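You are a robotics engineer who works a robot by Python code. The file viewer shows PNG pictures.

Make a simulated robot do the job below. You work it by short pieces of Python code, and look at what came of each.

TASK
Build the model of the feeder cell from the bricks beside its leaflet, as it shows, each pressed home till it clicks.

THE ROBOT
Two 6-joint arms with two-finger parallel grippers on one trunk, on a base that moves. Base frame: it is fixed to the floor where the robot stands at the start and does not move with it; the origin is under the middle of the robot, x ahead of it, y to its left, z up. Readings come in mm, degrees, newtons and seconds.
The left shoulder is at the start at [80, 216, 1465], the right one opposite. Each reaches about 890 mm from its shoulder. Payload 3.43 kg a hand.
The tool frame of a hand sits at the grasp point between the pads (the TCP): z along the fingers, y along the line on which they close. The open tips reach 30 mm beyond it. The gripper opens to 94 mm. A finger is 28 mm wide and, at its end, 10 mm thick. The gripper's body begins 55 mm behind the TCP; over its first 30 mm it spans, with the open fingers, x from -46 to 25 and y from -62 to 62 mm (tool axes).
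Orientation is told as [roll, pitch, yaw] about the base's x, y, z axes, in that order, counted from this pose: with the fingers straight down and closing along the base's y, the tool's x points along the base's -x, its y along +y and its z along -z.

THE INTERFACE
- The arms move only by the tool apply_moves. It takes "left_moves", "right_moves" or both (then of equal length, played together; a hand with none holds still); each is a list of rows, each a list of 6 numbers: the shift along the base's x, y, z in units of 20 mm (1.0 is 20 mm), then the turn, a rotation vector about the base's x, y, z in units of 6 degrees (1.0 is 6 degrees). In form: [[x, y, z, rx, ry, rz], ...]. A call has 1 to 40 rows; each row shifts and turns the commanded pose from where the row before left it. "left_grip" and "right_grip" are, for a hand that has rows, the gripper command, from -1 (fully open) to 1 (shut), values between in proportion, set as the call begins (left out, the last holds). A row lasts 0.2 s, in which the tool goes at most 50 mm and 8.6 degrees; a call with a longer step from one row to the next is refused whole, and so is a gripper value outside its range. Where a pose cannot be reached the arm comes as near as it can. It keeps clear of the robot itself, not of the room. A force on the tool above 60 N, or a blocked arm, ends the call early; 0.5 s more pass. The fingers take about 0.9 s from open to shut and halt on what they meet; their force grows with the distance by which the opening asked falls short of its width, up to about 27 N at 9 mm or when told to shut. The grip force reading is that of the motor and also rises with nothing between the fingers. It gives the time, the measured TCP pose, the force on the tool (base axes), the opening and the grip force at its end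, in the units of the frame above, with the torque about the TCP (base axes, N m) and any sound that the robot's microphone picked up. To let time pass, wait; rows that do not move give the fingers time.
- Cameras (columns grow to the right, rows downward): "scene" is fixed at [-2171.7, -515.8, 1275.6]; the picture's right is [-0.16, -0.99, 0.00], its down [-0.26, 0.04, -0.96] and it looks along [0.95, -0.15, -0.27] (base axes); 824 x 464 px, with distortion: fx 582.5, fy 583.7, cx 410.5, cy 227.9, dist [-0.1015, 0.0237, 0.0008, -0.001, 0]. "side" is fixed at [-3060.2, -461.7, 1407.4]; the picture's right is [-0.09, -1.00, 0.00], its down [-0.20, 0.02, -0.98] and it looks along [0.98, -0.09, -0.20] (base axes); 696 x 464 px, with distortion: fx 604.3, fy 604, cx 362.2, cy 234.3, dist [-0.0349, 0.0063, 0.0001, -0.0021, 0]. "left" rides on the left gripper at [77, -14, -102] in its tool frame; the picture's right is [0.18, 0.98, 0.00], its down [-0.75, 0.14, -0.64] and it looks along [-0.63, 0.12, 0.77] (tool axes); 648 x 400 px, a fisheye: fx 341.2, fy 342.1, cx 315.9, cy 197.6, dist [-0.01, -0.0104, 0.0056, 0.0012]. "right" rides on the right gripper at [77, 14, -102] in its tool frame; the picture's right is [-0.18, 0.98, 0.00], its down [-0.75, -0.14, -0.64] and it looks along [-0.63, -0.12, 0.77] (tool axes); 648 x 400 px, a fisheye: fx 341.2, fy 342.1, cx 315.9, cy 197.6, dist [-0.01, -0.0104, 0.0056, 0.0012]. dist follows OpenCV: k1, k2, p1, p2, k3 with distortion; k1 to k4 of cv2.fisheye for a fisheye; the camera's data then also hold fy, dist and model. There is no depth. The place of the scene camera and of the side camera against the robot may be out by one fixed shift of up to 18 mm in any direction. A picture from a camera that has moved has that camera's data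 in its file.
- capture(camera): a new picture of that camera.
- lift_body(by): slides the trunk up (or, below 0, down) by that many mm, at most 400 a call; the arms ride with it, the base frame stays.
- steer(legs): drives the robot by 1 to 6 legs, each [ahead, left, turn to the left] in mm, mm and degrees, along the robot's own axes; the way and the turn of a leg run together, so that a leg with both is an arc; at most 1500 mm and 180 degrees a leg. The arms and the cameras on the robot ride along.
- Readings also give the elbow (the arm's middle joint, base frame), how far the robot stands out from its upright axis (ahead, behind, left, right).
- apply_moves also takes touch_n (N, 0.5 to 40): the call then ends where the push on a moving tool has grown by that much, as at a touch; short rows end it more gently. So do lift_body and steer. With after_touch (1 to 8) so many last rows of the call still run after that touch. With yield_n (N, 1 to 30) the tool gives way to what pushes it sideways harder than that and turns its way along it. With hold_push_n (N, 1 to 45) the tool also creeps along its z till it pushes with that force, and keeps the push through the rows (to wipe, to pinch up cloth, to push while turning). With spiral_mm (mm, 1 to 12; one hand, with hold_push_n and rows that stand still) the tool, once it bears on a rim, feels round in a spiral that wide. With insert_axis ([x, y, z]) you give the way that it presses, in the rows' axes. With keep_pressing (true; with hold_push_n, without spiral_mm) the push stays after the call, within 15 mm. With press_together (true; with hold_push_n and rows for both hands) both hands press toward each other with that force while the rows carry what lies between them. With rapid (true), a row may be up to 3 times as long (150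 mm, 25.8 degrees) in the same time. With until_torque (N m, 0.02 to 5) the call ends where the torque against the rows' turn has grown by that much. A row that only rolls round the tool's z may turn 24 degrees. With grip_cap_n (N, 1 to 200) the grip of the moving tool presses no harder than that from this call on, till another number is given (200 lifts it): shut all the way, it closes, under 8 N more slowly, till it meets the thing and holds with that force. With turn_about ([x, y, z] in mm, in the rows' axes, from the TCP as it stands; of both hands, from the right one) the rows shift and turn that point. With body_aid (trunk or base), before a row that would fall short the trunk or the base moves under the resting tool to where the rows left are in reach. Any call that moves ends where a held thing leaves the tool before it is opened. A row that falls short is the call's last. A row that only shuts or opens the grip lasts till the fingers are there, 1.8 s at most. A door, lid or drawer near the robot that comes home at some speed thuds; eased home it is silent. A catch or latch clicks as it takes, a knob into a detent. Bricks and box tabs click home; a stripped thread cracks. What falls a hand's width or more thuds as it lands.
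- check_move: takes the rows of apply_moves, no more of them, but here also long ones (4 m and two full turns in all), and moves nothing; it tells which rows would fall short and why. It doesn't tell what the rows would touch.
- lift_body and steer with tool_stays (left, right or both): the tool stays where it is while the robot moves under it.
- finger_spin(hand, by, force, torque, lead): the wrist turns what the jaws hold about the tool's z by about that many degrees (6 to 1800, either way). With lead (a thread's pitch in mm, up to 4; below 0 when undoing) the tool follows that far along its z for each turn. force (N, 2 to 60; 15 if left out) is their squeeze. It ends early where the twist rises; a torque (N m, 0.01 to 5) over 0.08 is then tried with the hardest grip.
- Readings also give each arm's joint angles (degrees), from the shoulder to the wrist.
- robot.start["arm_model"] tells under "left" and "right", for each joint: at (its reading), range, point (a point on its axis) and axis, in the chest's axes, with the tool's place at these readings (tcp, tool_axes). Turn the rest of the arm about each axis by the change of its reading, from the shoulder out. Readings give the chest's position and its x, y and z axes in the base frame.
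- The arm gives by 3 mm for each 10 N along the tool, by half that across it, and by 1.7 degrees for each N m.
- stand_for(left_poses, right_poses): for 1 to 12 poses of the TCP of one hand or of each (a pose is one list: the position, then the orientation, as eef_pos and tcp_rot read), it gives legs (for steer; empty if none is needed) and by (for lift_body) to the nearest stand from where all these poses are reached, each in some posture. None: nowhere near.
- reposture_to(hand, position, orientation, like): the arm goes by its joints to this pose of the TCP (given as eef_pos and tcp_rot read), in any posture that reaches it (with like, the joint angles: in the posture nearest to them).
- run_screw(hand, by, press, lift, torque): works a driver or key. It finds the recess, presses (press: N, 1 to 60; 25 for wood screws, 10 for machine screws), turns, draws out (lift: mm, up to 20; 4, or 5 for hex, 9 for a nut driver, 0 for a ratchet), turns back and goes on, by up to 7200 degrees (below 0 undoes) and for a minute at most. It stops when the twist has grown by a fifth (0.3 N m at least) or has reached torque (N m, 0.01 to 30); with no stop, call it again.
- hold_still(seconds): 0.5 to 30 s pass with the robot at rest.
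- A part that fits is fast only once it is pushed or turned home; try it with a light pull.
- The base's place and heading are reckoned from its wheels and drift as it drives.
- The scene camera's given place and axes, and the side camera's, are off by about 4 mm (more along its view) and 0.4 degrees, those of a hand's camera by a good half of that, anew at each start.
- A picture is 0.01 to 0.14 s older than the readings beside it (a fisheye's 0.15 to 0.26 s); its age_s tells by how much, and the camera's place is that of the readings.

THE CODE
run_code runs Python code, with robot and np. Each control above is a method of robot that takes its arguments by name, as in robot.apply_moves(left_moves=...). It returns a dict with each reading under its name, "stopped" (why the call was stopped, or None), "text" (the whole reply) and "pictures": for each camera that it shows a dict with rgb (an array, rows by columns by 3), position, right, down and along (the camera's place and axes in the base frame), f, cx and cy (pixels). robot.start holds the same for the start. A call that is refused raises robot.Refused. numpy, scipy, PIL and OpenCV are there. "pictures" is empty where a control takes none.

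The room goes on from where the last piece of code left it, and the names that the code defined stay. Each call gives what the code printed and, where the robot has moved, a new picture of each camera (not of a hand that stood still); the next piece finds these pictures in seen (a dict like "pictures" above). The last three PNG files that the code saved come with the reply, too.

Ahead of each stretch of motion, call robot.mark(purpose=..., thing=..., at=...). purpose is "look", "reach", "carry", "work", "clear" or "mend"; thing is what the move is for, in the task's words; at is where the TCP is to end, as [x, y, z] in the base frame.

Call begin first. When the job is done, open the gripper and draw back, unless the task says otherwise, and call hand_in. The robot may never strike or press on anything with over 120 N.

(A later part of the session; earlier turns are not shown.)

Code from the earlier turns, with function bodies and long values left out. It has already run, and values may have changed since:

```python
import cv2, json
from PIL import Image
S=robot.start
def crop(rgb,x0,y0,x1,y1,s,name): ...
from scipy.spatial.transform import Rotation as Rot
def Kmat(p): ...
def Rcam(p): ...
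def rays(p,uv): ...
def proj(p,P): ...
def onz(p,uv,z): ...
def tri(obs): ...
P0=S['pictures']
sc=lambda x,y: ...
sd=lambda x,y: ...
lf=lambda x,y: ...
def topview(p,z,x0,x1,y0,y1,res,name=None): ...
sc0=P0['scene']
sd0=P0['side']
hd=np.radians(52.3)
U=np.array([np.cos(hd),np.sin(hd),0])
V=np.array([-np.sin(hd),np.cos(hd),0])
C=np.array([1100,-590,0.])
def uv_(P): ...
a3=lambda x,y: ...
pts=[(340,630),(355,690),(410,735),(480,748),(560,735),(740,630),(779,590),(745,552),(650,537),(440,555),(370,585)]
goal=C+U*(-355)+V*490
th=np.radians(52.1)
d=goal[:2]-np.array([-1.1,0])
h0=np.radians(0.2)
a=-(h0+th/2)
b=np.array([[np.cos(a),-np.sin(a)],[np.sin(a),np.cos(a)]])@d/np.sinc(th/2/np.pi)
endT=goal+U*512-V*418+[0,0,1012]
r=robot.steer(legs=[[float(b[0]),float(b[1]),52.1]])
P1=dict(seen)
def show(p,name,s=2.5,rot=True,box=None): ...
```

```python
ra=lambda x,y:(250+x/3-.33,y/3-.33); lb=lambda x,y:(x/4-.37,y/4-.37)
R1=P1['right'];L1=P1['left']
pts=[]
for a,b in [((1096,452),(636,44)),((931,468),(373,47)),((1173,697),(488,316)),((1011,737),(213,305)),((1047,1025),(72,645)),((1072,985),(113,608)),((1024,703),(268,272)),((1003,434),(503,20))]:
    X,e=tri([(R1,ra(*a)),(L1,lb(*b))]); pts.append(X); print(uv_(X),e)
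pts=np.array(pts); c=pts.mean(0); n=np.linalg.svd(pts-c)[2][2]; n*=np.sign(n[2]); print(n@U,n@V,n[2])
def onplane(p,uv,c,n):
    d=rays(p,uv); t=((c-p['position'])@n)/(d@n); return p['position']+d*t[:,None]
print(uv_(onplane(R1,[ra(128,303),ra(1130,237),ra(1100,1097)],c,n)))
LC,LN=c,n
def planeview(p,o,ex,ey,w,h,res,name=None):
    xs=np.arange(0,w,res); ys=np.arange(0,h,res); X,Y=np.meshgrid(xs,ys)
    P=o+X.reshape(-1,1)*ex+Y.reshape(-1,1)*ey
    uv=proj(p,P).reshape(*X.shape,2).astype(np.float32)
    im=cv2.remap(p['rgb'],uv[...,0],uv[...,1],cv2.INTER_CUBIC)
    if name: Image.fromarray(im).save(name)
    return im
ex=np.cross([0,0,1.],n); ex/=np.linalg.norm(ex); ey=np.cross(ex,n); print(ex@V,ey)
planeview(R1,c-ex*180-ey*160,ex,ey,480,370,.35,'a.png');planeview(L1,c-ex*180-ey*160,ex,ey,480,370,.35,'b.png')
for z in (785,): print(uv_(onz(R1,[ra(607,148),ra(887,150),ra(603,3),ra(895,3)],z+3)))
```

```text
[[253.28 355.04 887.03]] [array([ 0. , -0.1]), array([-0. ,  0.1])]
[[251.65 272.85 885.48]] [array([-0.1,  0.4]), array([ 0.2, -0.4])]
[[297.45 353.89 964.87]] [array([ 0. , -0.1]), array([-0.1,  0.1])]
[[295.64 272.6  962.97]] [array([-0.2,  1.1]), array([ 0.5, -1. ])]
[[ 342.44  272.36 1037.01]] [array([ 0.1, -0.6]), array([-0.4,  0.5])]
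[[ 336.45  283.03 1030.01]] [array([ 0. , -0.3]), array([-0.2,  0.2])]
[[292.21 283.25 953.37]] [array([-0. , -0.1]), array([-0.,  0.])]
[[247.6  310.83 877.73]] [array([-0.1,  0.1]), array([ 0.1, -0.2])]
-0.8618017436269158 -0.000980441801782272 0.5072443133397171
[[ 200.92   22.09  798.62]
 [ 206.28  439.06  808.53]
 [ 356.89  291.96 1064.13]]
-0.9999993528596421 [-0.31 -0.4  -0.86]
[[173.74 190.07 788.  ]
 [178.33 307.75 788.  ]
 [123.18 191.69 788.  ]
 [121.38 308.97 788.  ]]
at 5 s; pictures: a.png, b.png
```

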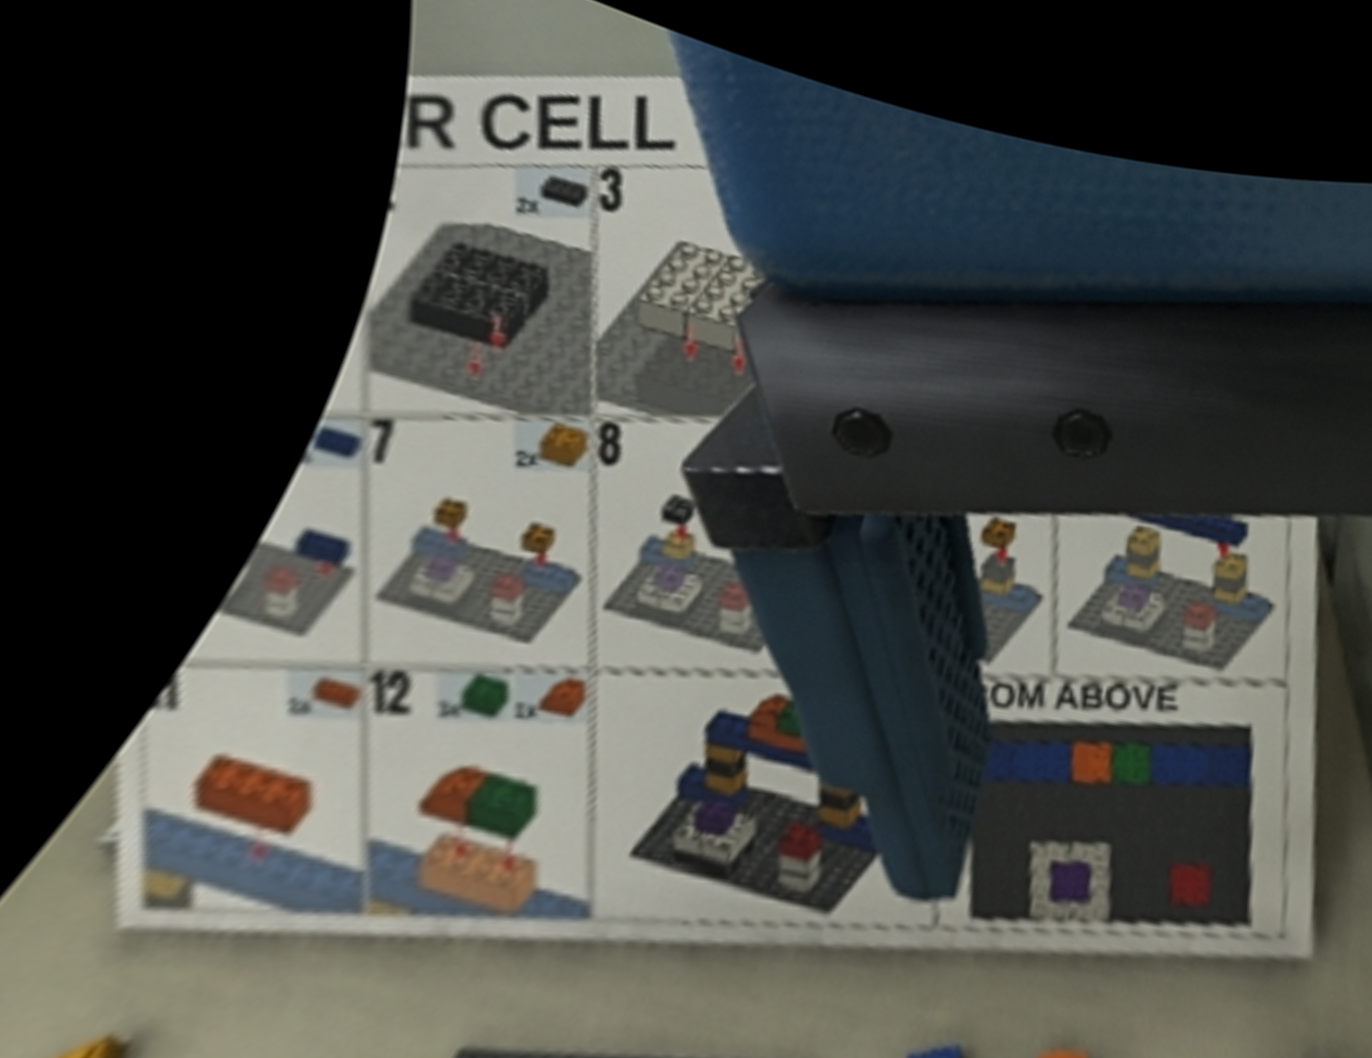

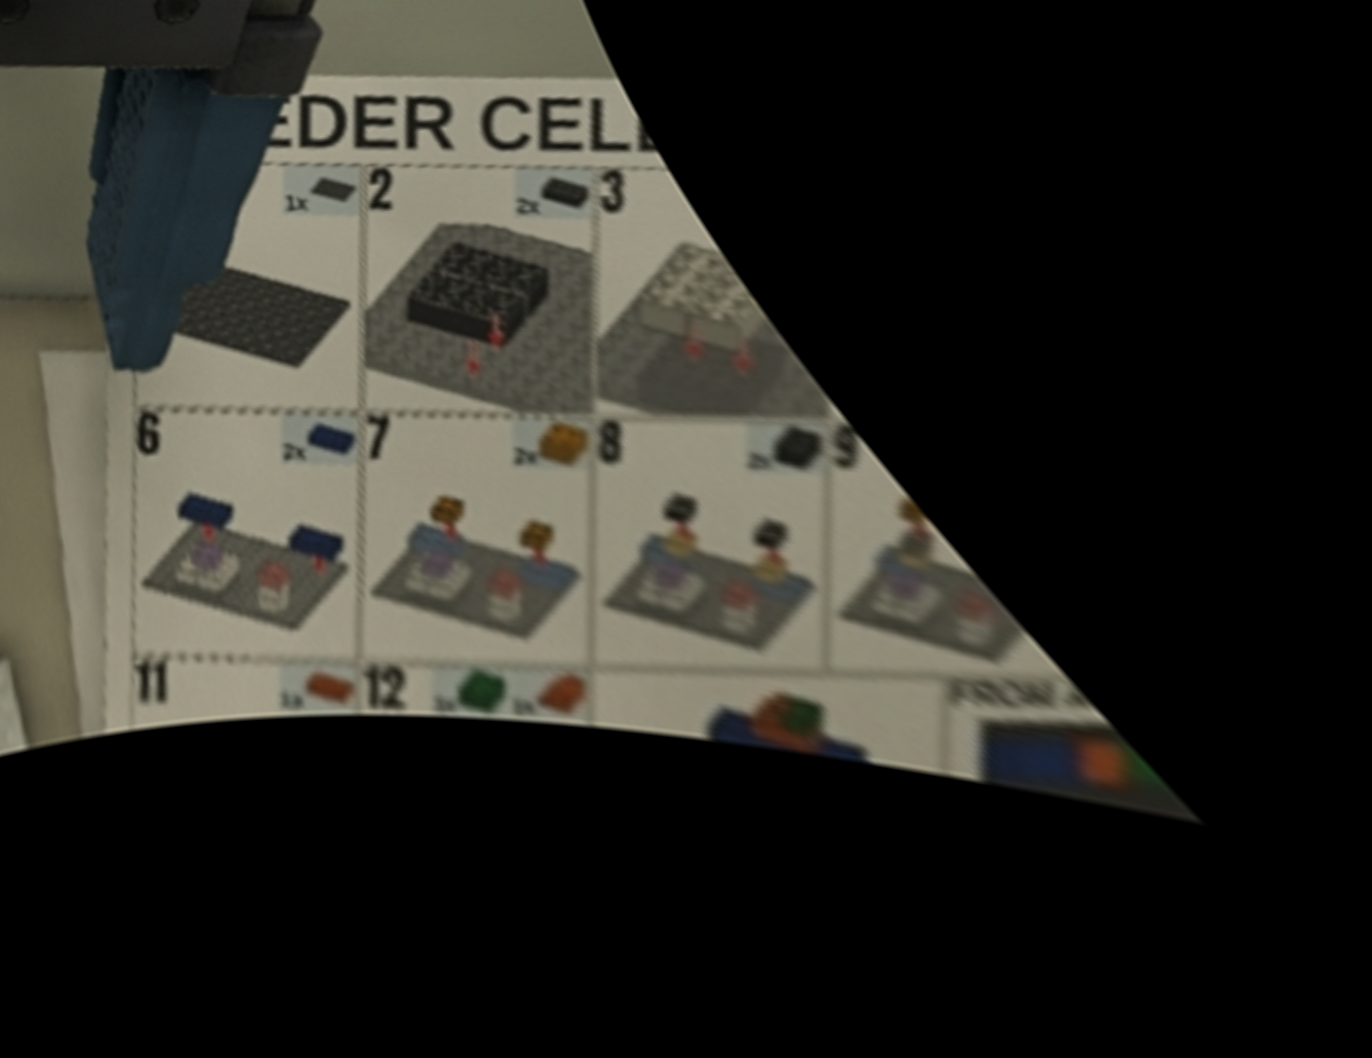

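```python
R0=np.diag([-1.,1,-1]); HD=52.3
def Rtool(rpy): return Rot.from_euler('xyz',rpy,degrees=True).as_matrix()@R0
def Rt(yaw=0,pitch=0,roll=0): return Rtool([roll,pitch,HD+yaw])
def W(u,v,z): return C+U*u+V*v+np.array([0,0,z])
last=r
def pose(h,rr=None):
    rr=rr or last
    return np.array(rr[h+'_eef_pos'],float),Rtool(rr[h+'_tcp_rot'])
def path_rows(p0,Ra,way,vmax=38,wmax=7.5,nmin=3,n=None):
    """way: list of (pos,R); corners are rounded, eased start and end"""
    Ps=[p0]+[w[0] for w in way]; Rs=[Ra]+[w[1] for w in way]
    rv=[Rot.from_matrix(R@Ra.T).as_rotvec() for R in Rs]
    Q=np.c_[np.array(Ps)/vmax,np.degrees(np.array(rv))/wmax]
    for _ in range(3):
        if len(Q)>2:
            new=[Q[0]]
            for i in range(len(Q)-1):
                a,b=Q[i],Q[i+1]
                if i>0: new.append(.75*a+.25*b)
                if i<len(Q)-2: new.append(.25*a+.75*b)
            new.append(Q[-1]); Q=np.array(new)
    dQ=np.diff(Q,axis=0); seg=np.maximum(np.linalg.norm(dQ[:,:3],axis=1),np.linalg.norm(dQ[:,3:],axis=1))+1e-9
    s=np.r_[0,np.cumsum(seg)]
    if n is None: n=max(nmin,int(np.ceil(s[-1]+2)))
    w=np.ones(n); 
    if n>=5: w[0]=w[-1]=.3; w[1]=w[-2]=.7
    elif n>=3: w[0]=w[-1]=.55
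    t=np.r_[0,np.cumsum(w)]/w.sum()*s[-1]
    Qi=np.stack([np.interp(t,s,Q[:,k]) for k in range(6)],1)
    Pi=Qi[:,:3]*vmax; Ri=Rot.from_rotvec(np.radians(Qi[:,3:]*wmax))
    return [np.r_[(Pi[i+1]-Pi[i])/20,np.degrees((Ri[i+1]*Ri[i].inv()).as_rotvec())/6].tolist() for i in range(n)]
def brief(rr,h='right'):
    p,R=pose(h,rr); e=rr[h+'_tcp_rot']
    extra=[l for l in rr['text'].split('\n') if not l.startswith(('left_','right_','time','trunk','robot x','stands','chest','at '))]
    print(h,'uvz',uv_(p)[0],'rpy',e[0],e[1],round(e[2]-HD,1),'F',rr[h+'_force'],'M',rr[h+'_moment'],'w',rr[h+'_gripper_width'],rr[h+'_grasp_force'],'stop',rr['stopped'],extra)
def go(right=None,left=None,check=False,vmax=38,wmax=7.5,nmin=3,**kw):
    global last
    ws={h:w for h,w in(('right',right),('left',left)) if w}
    n=max(len(path_rows(*pose(h),w,vmax,wmax,nmin)) for h,w in ws.items())
    a={h+'_moves':path_rows(*pose(h),w,vmax,wmax,n=n) for h,w in ws.items()}
    if check: print(robot.check_move(**a)['text']); return
    last=robot.apply_moves(**a,**kw)
    for h in ws: brief(last,h)
    return last
pR,RR=pose('right'); camT=RR.T@(R1['position']-pR); camR=RR.T@Rcam(R1); print(camT,camR)
def lookpose(X,R,D,px=(325,125)):
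    d=RR.T@rays(R1,px)[0]; return X-R@(camT+D*d),R
LO=LC-ex*180-ey*160+ex*(112*.35)+ey*(76*.35)   # top left of the leaflet
print(uv_(LO))
def LP(s,t): return LO+ex*s+ey*t
A=lookpose(LP(335,110),Rt(8,-25),215); print(uv_(A[0]),'tip clearance',(A[0]+A[1]@[-14,0,30]-LC)@LN)
Lp=(W(50,500,1080),Rt(-20))
go(right=[A],left=[Lp],check=True)
```

```text
[  76.24   13.93 -101.2 ] [[-0.18 -0.75 -0.63]
 [ 0.98 -0.14 -0.12]
 [-0.   -0.64  0.77]]
[[ 357.1   441.36 1064.77]]
[[ 243.73   96.67 1040.74]] tip clearance 53.40809138653021
left hand would fall short: row 2, 3, 4, 5, 6, 7, 8 (row 2: joint 5 at its end (1 is at the shoulder); short by 26.0 mm and 2.0 degrees; no clear posture reaches the last pose from here; it does with the base -141.0 mm ahead and 141.0 to the left; it does with the tool turned by [8.0, -13.0, 0.0] degrees about the base axes; with body_aid the robot looks for a place from which the rows are in reach)
at 5 s; pictures: scene, side
```

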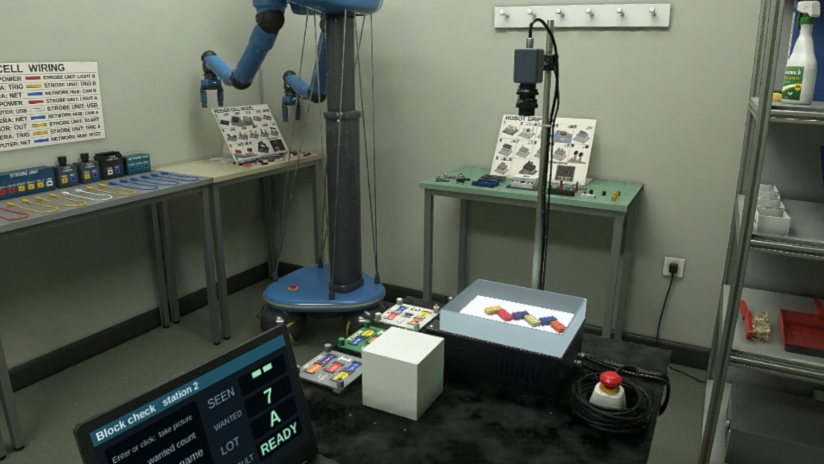

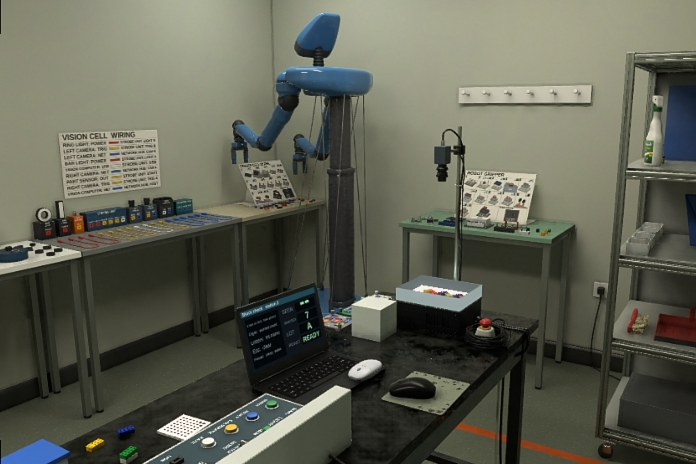

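```python
Lp=(W(60,510,985),Rt(-20,-3))
go(right=[A],left=[(W(190,515,1030),Rt(-10,-6)),Lp],check=True)
```

```text
every row is in reach
at 5 s; pictures: scene, side
```

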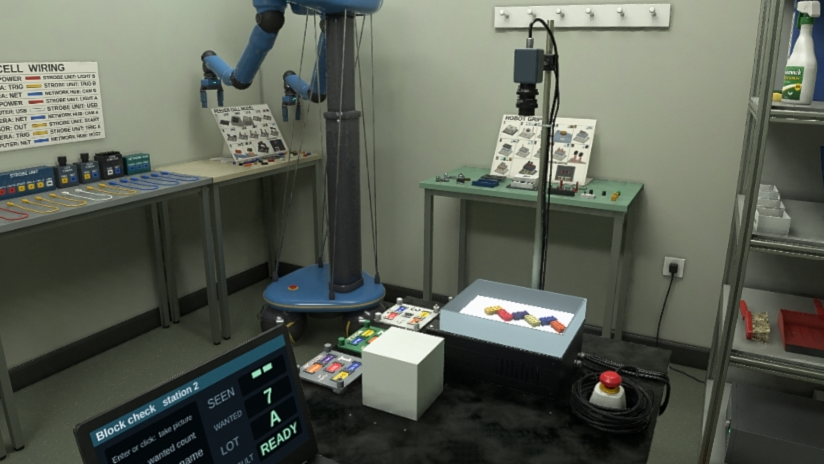

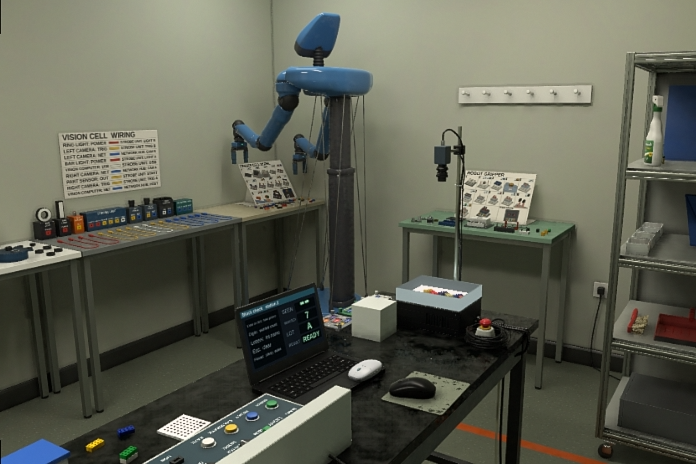

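```python
robot.mark(purpose='look',thing='leaflet of the feeder cell',at=A[0].round().tolist())
go(right=[A],left=[(W(190,515,1030),Rt(-10,-6)),Lp])
def cap(h='right',n=4):
    ps=[robot.capture(camera=h) for _ in range(n)]
    ps=[q['pictures'][h] for q in ps]
    p=dict(ps[-1]); p['f32']=np.mean([q['rgb'].astype(np.float32) for q in ps],0); p['rgb']=p['f32'].round().astype(np.uint8)
    return p
PA=cap('right',6); PL=cap('left')
planeview(PA,LP(200,0),ex,ey,230,230,.18,'a.png')
def tview(p,z,u0,u1,v0,v1,res,name=None,gain=1):
    im=planeview(p,W(u1,v1,z),-V,-U,v1-v0,u1-u0,res)
    if gain!=1: im=(255*(im/255.)**(1/gain)).astype(np.uint8)
    if name: Image.fromarray(im).save(name)
    return im
tview(PL,808,-20,330,150,620,.4,'b.png')
```

```text
right uvz [ 244.1    96.91 1041.5 ] rpy -0.1 -25.1 8.2 F [0.9, 0.7, 0.3] M [0.01, 0.0, 0.01] w 94.0 0.1 stop None ["left joints allow a turn about the tool's z of: [180.0, -160.0]", "right joints allow a turn about the tool's z of: [200.0, -140.0]"]
left uvz [ 60.12 509.92 984.2 ] rpy -0.3 -2.9 -20.0 F [-0.6, -0.6, -0.5] M [0.02, 0.0, -0.02] w 94.1 0.1 stop None ["left joints allow a turn about the tool's z of: [180.0, -160.0]", "right joints allow a turn about the tool's z of: [200.0, -140.0]"]
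at 7 s; pictures: scene, right, left, side, a.png, b.png
```

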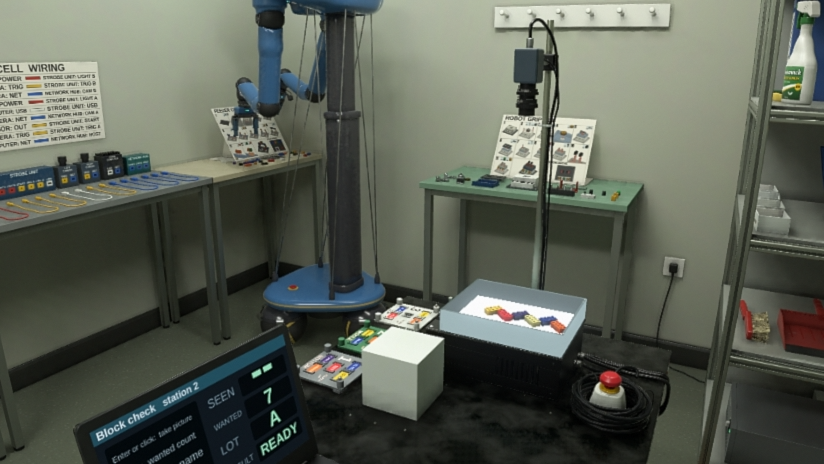

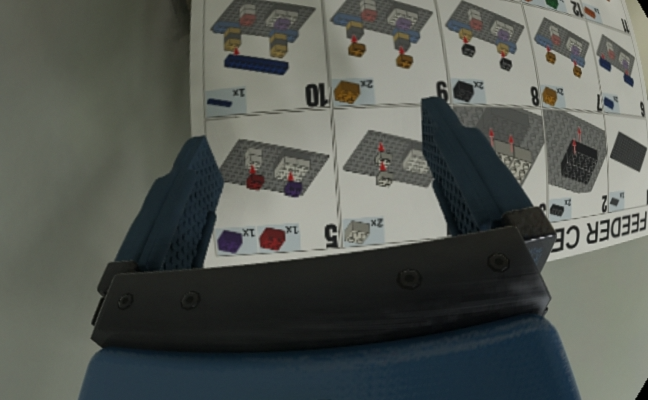

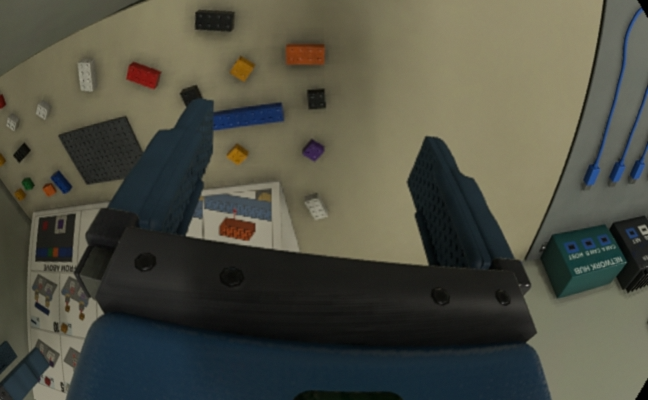

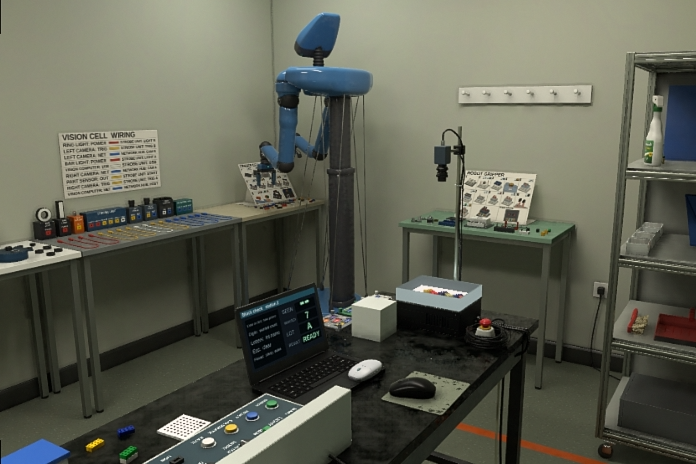

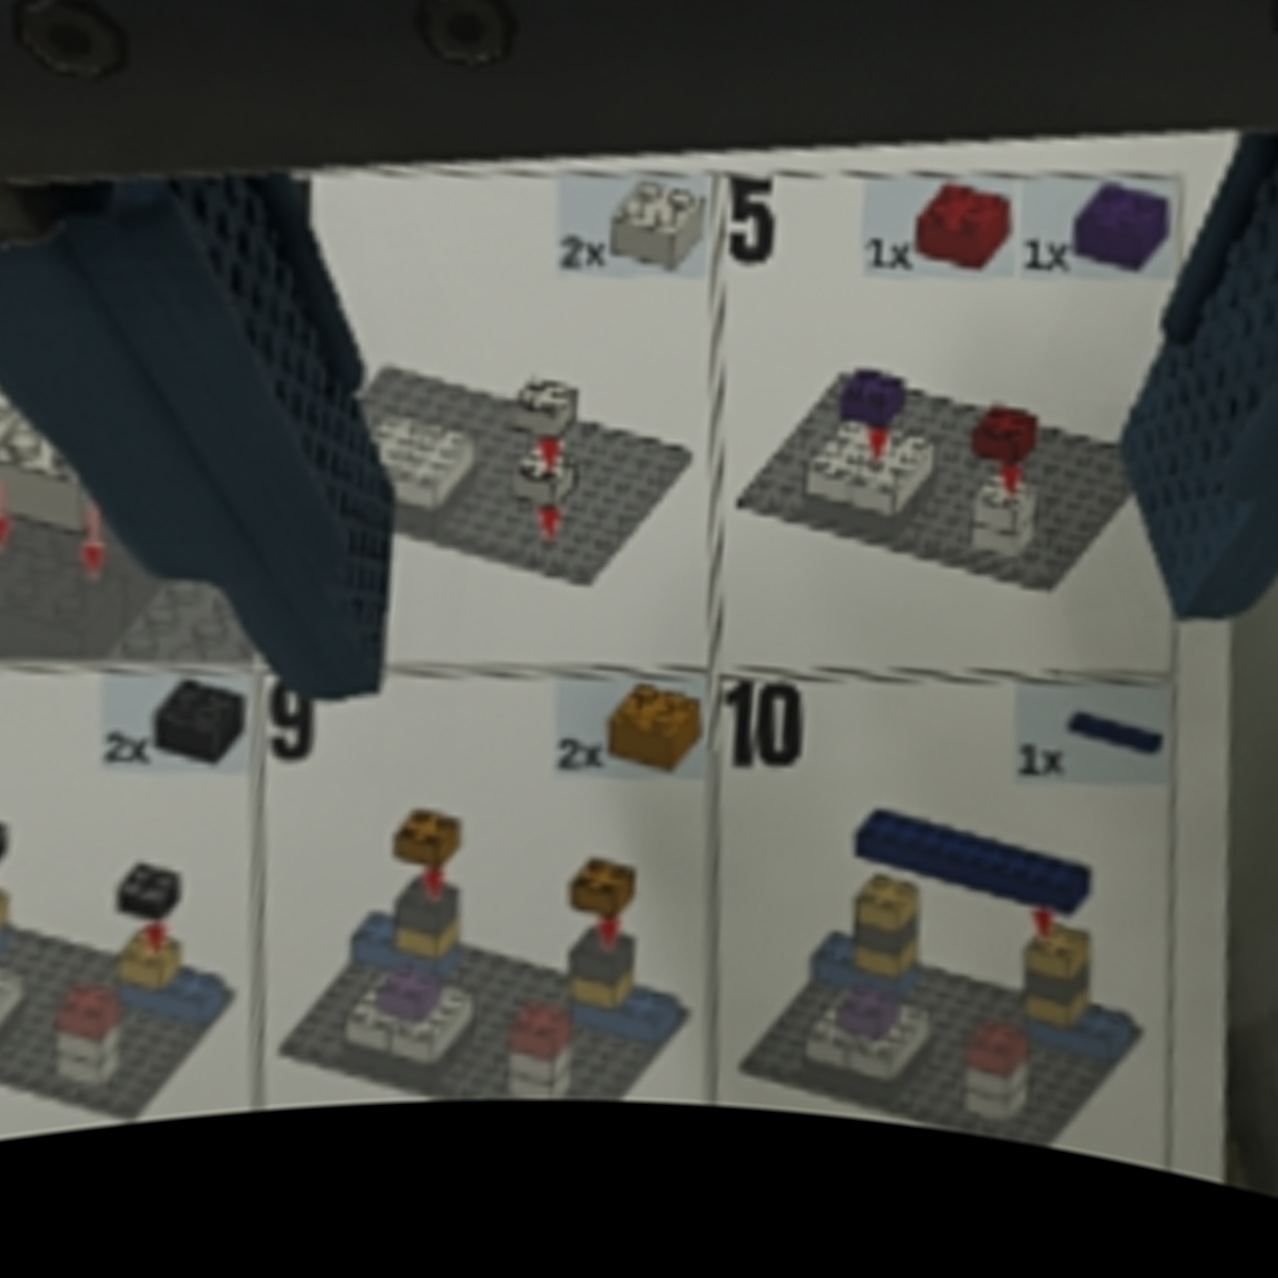

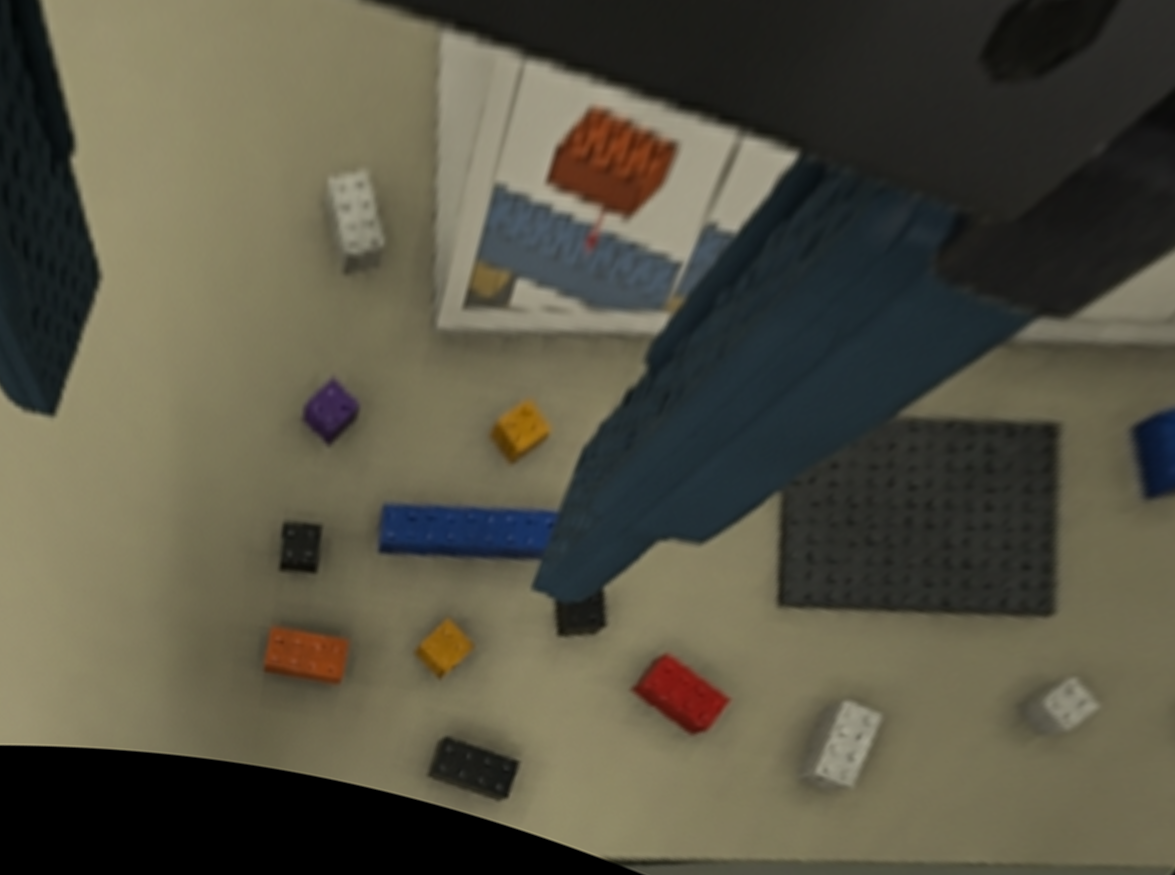

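```python
B=lookpose(LP(305,250),Rt(8,-15),215,(325,150)); print(uv_(B[0]),'tip clearance',(B[0]+B[1]@[-14,0,30]-LC)@LN)
Lpark=(W(30,720,1020),Rt(0,-12))
robot.mark(purpose='look',thing='leaflet of the feeder cell',at=B[0].round().tolist())
chk=robot.check_move(right_moves=path_rows(*pose('right'),[B],n=8),left_moves=path_rows(*pose('left'),[Lpark],n=8)); print(chk['text'])
if 'every row' in chk['text']:
    go(right=[B],left=[Lpark])
    PB=cap('right',6)
    planeview(PB,LP(160,180),ex,ey,270,135,.17,'a.png')
    tview(PB,806,40,220,-20,420,.3,'b.png')
```

```text
[[174.57 129.39 918.18]] tip clearance 52.216594137681625
every row is in reach
right uvz [172.72 130.72 917.3 ] rpy -0.1 -14.7 7.7 F [0.9, -0.4, -0.1] M [0.0, 0.01, 0.01] w 94.0 0.0 stop None ["left joints allow a turn about the tool's z of: [160.0, -170.0]", "right joints allow a turn about the tool's z of: [200.0, -140.0]"]
left uvz [  27.93  720.   1021.  ] rpy 0.0 -12.0 0.1 F [-0.5, 0.0, -0.3] M [0.02, 0.02, 0.02] w 94.1 0.1 stop None ["left joints allow a turn about the tool's z of: [160.0, -170.0]", "right joints allow a turn about the tool's z of: [200.0, -140.0]"]
at 9 s; pictures: scene, right, left, side, a.png, b.png
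```

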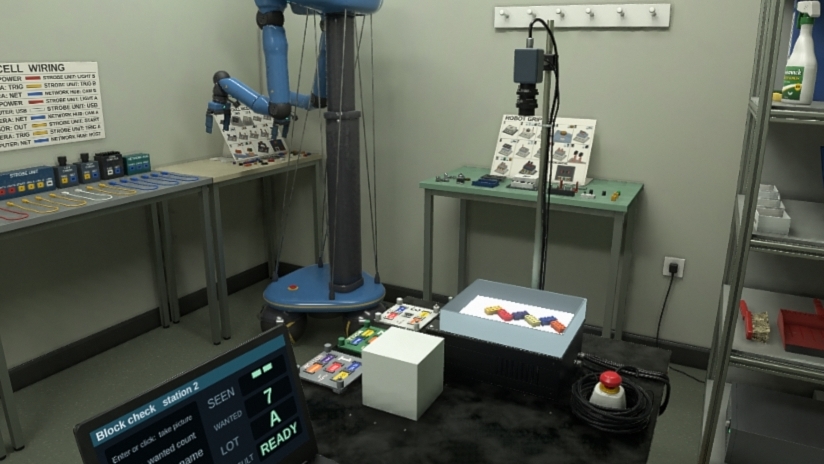

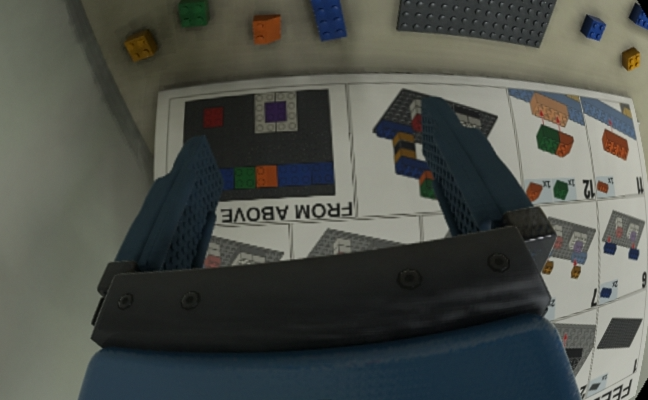

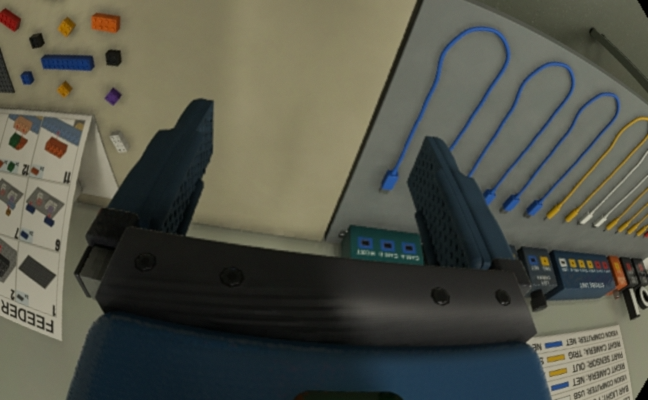

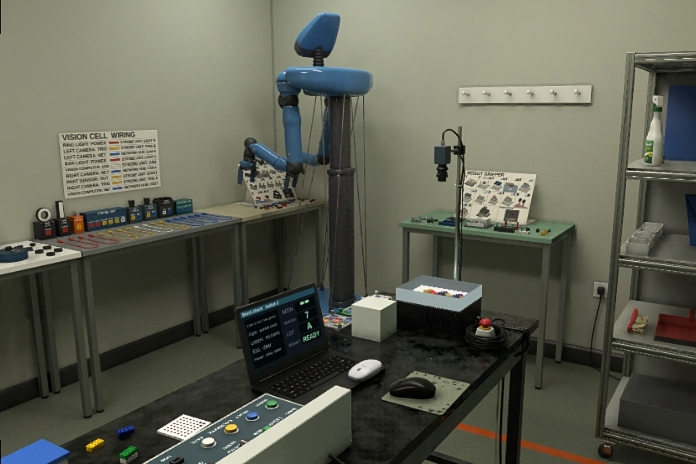

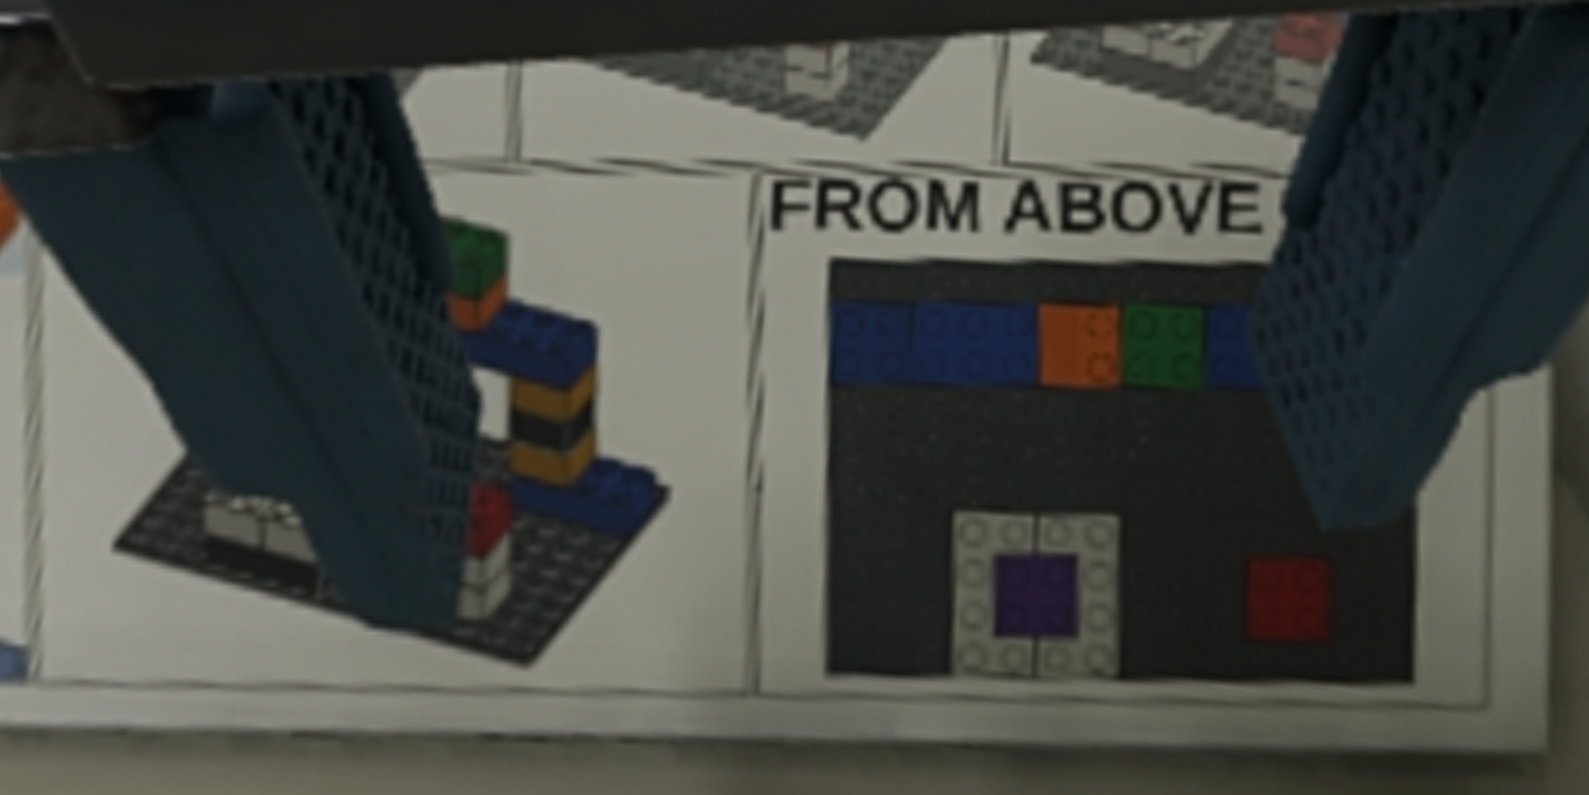

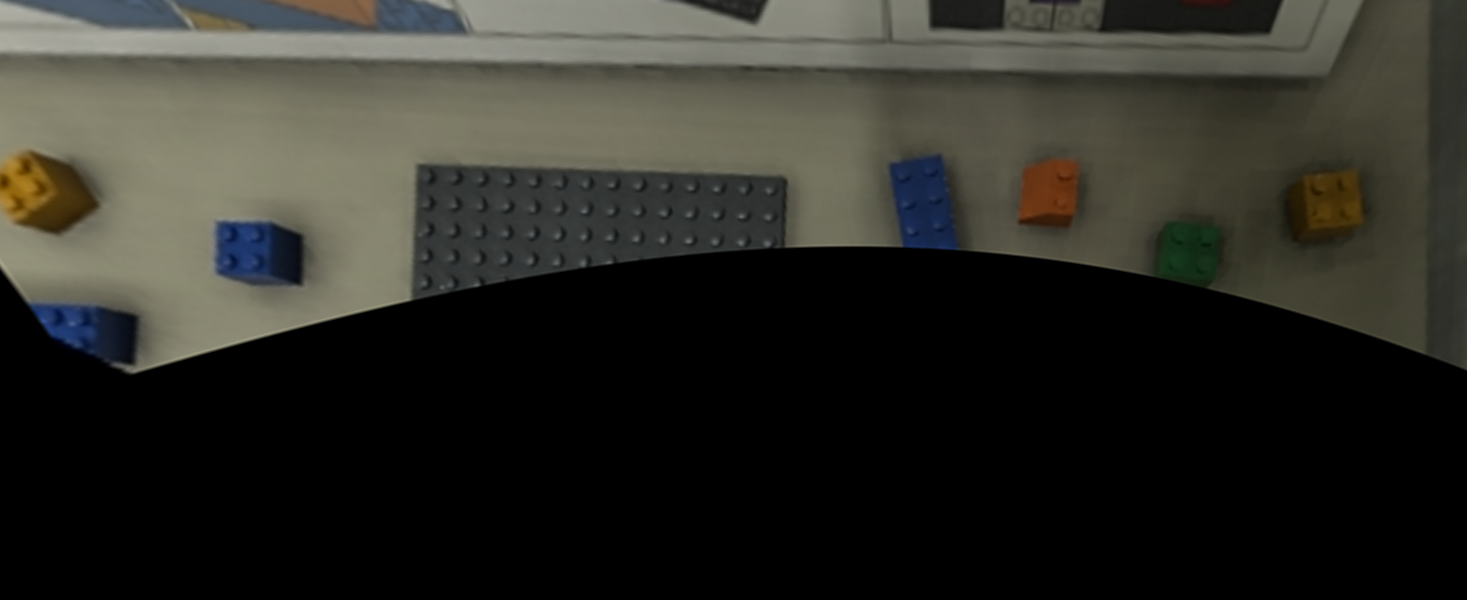

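```python
def gam(im,g): return (255*(np.clip(im,0,255)/255.)**(1/g)).astype(np.uint8)
a=planeview(PA,LP(85,35),ex,ey,170,90,.15); b=planeview(L1,LP(85,35),ex,ey,170,90,.15); 
Image.fromarray(gam(np.vstack([a,b]),1.6)).save('a.png')
a=planeview(PB,LP(0,200),ex,ey,180,100,.15); b=planeview(R1,LP(160,200),ex,ey,180,100,.15)
Image.fromarray(gam(np.vstack([a,b]),1.2)).save('b.png')
def toolcam(p):
    q=dict(p); q['position']=camT; q['right'],q['down'],q['along']=camR.T; return q
q=toolcam(P0['right']); ims=[]
for y in (47,-47):
    im=gam(planeview(q,np.array([-35,y,-60.]),np.array([1.,0,0]),np.array([0,0,1.]),70,105,.12),1.5).copy()
    for x in range(-30,31,10): cv2.line(im,(int((x+35)/.12),0),(int((x+35)/.12),im.shape[0]),(255,255,0) if x==0 else (200,80,80),1)
    for z in range(-50,41,10): cv2.line(im,(0,int((z+60)/.12)),(im.shape[1],int((z+60)/.12)),(255,255,0) if z==0 else (200,80,80),1)
    ims.append(im)
Image.fromarray(np.hstack(ims)).save('c.png')
```

```text
at 9 s; pictures: a.png, b.png, c.png
```

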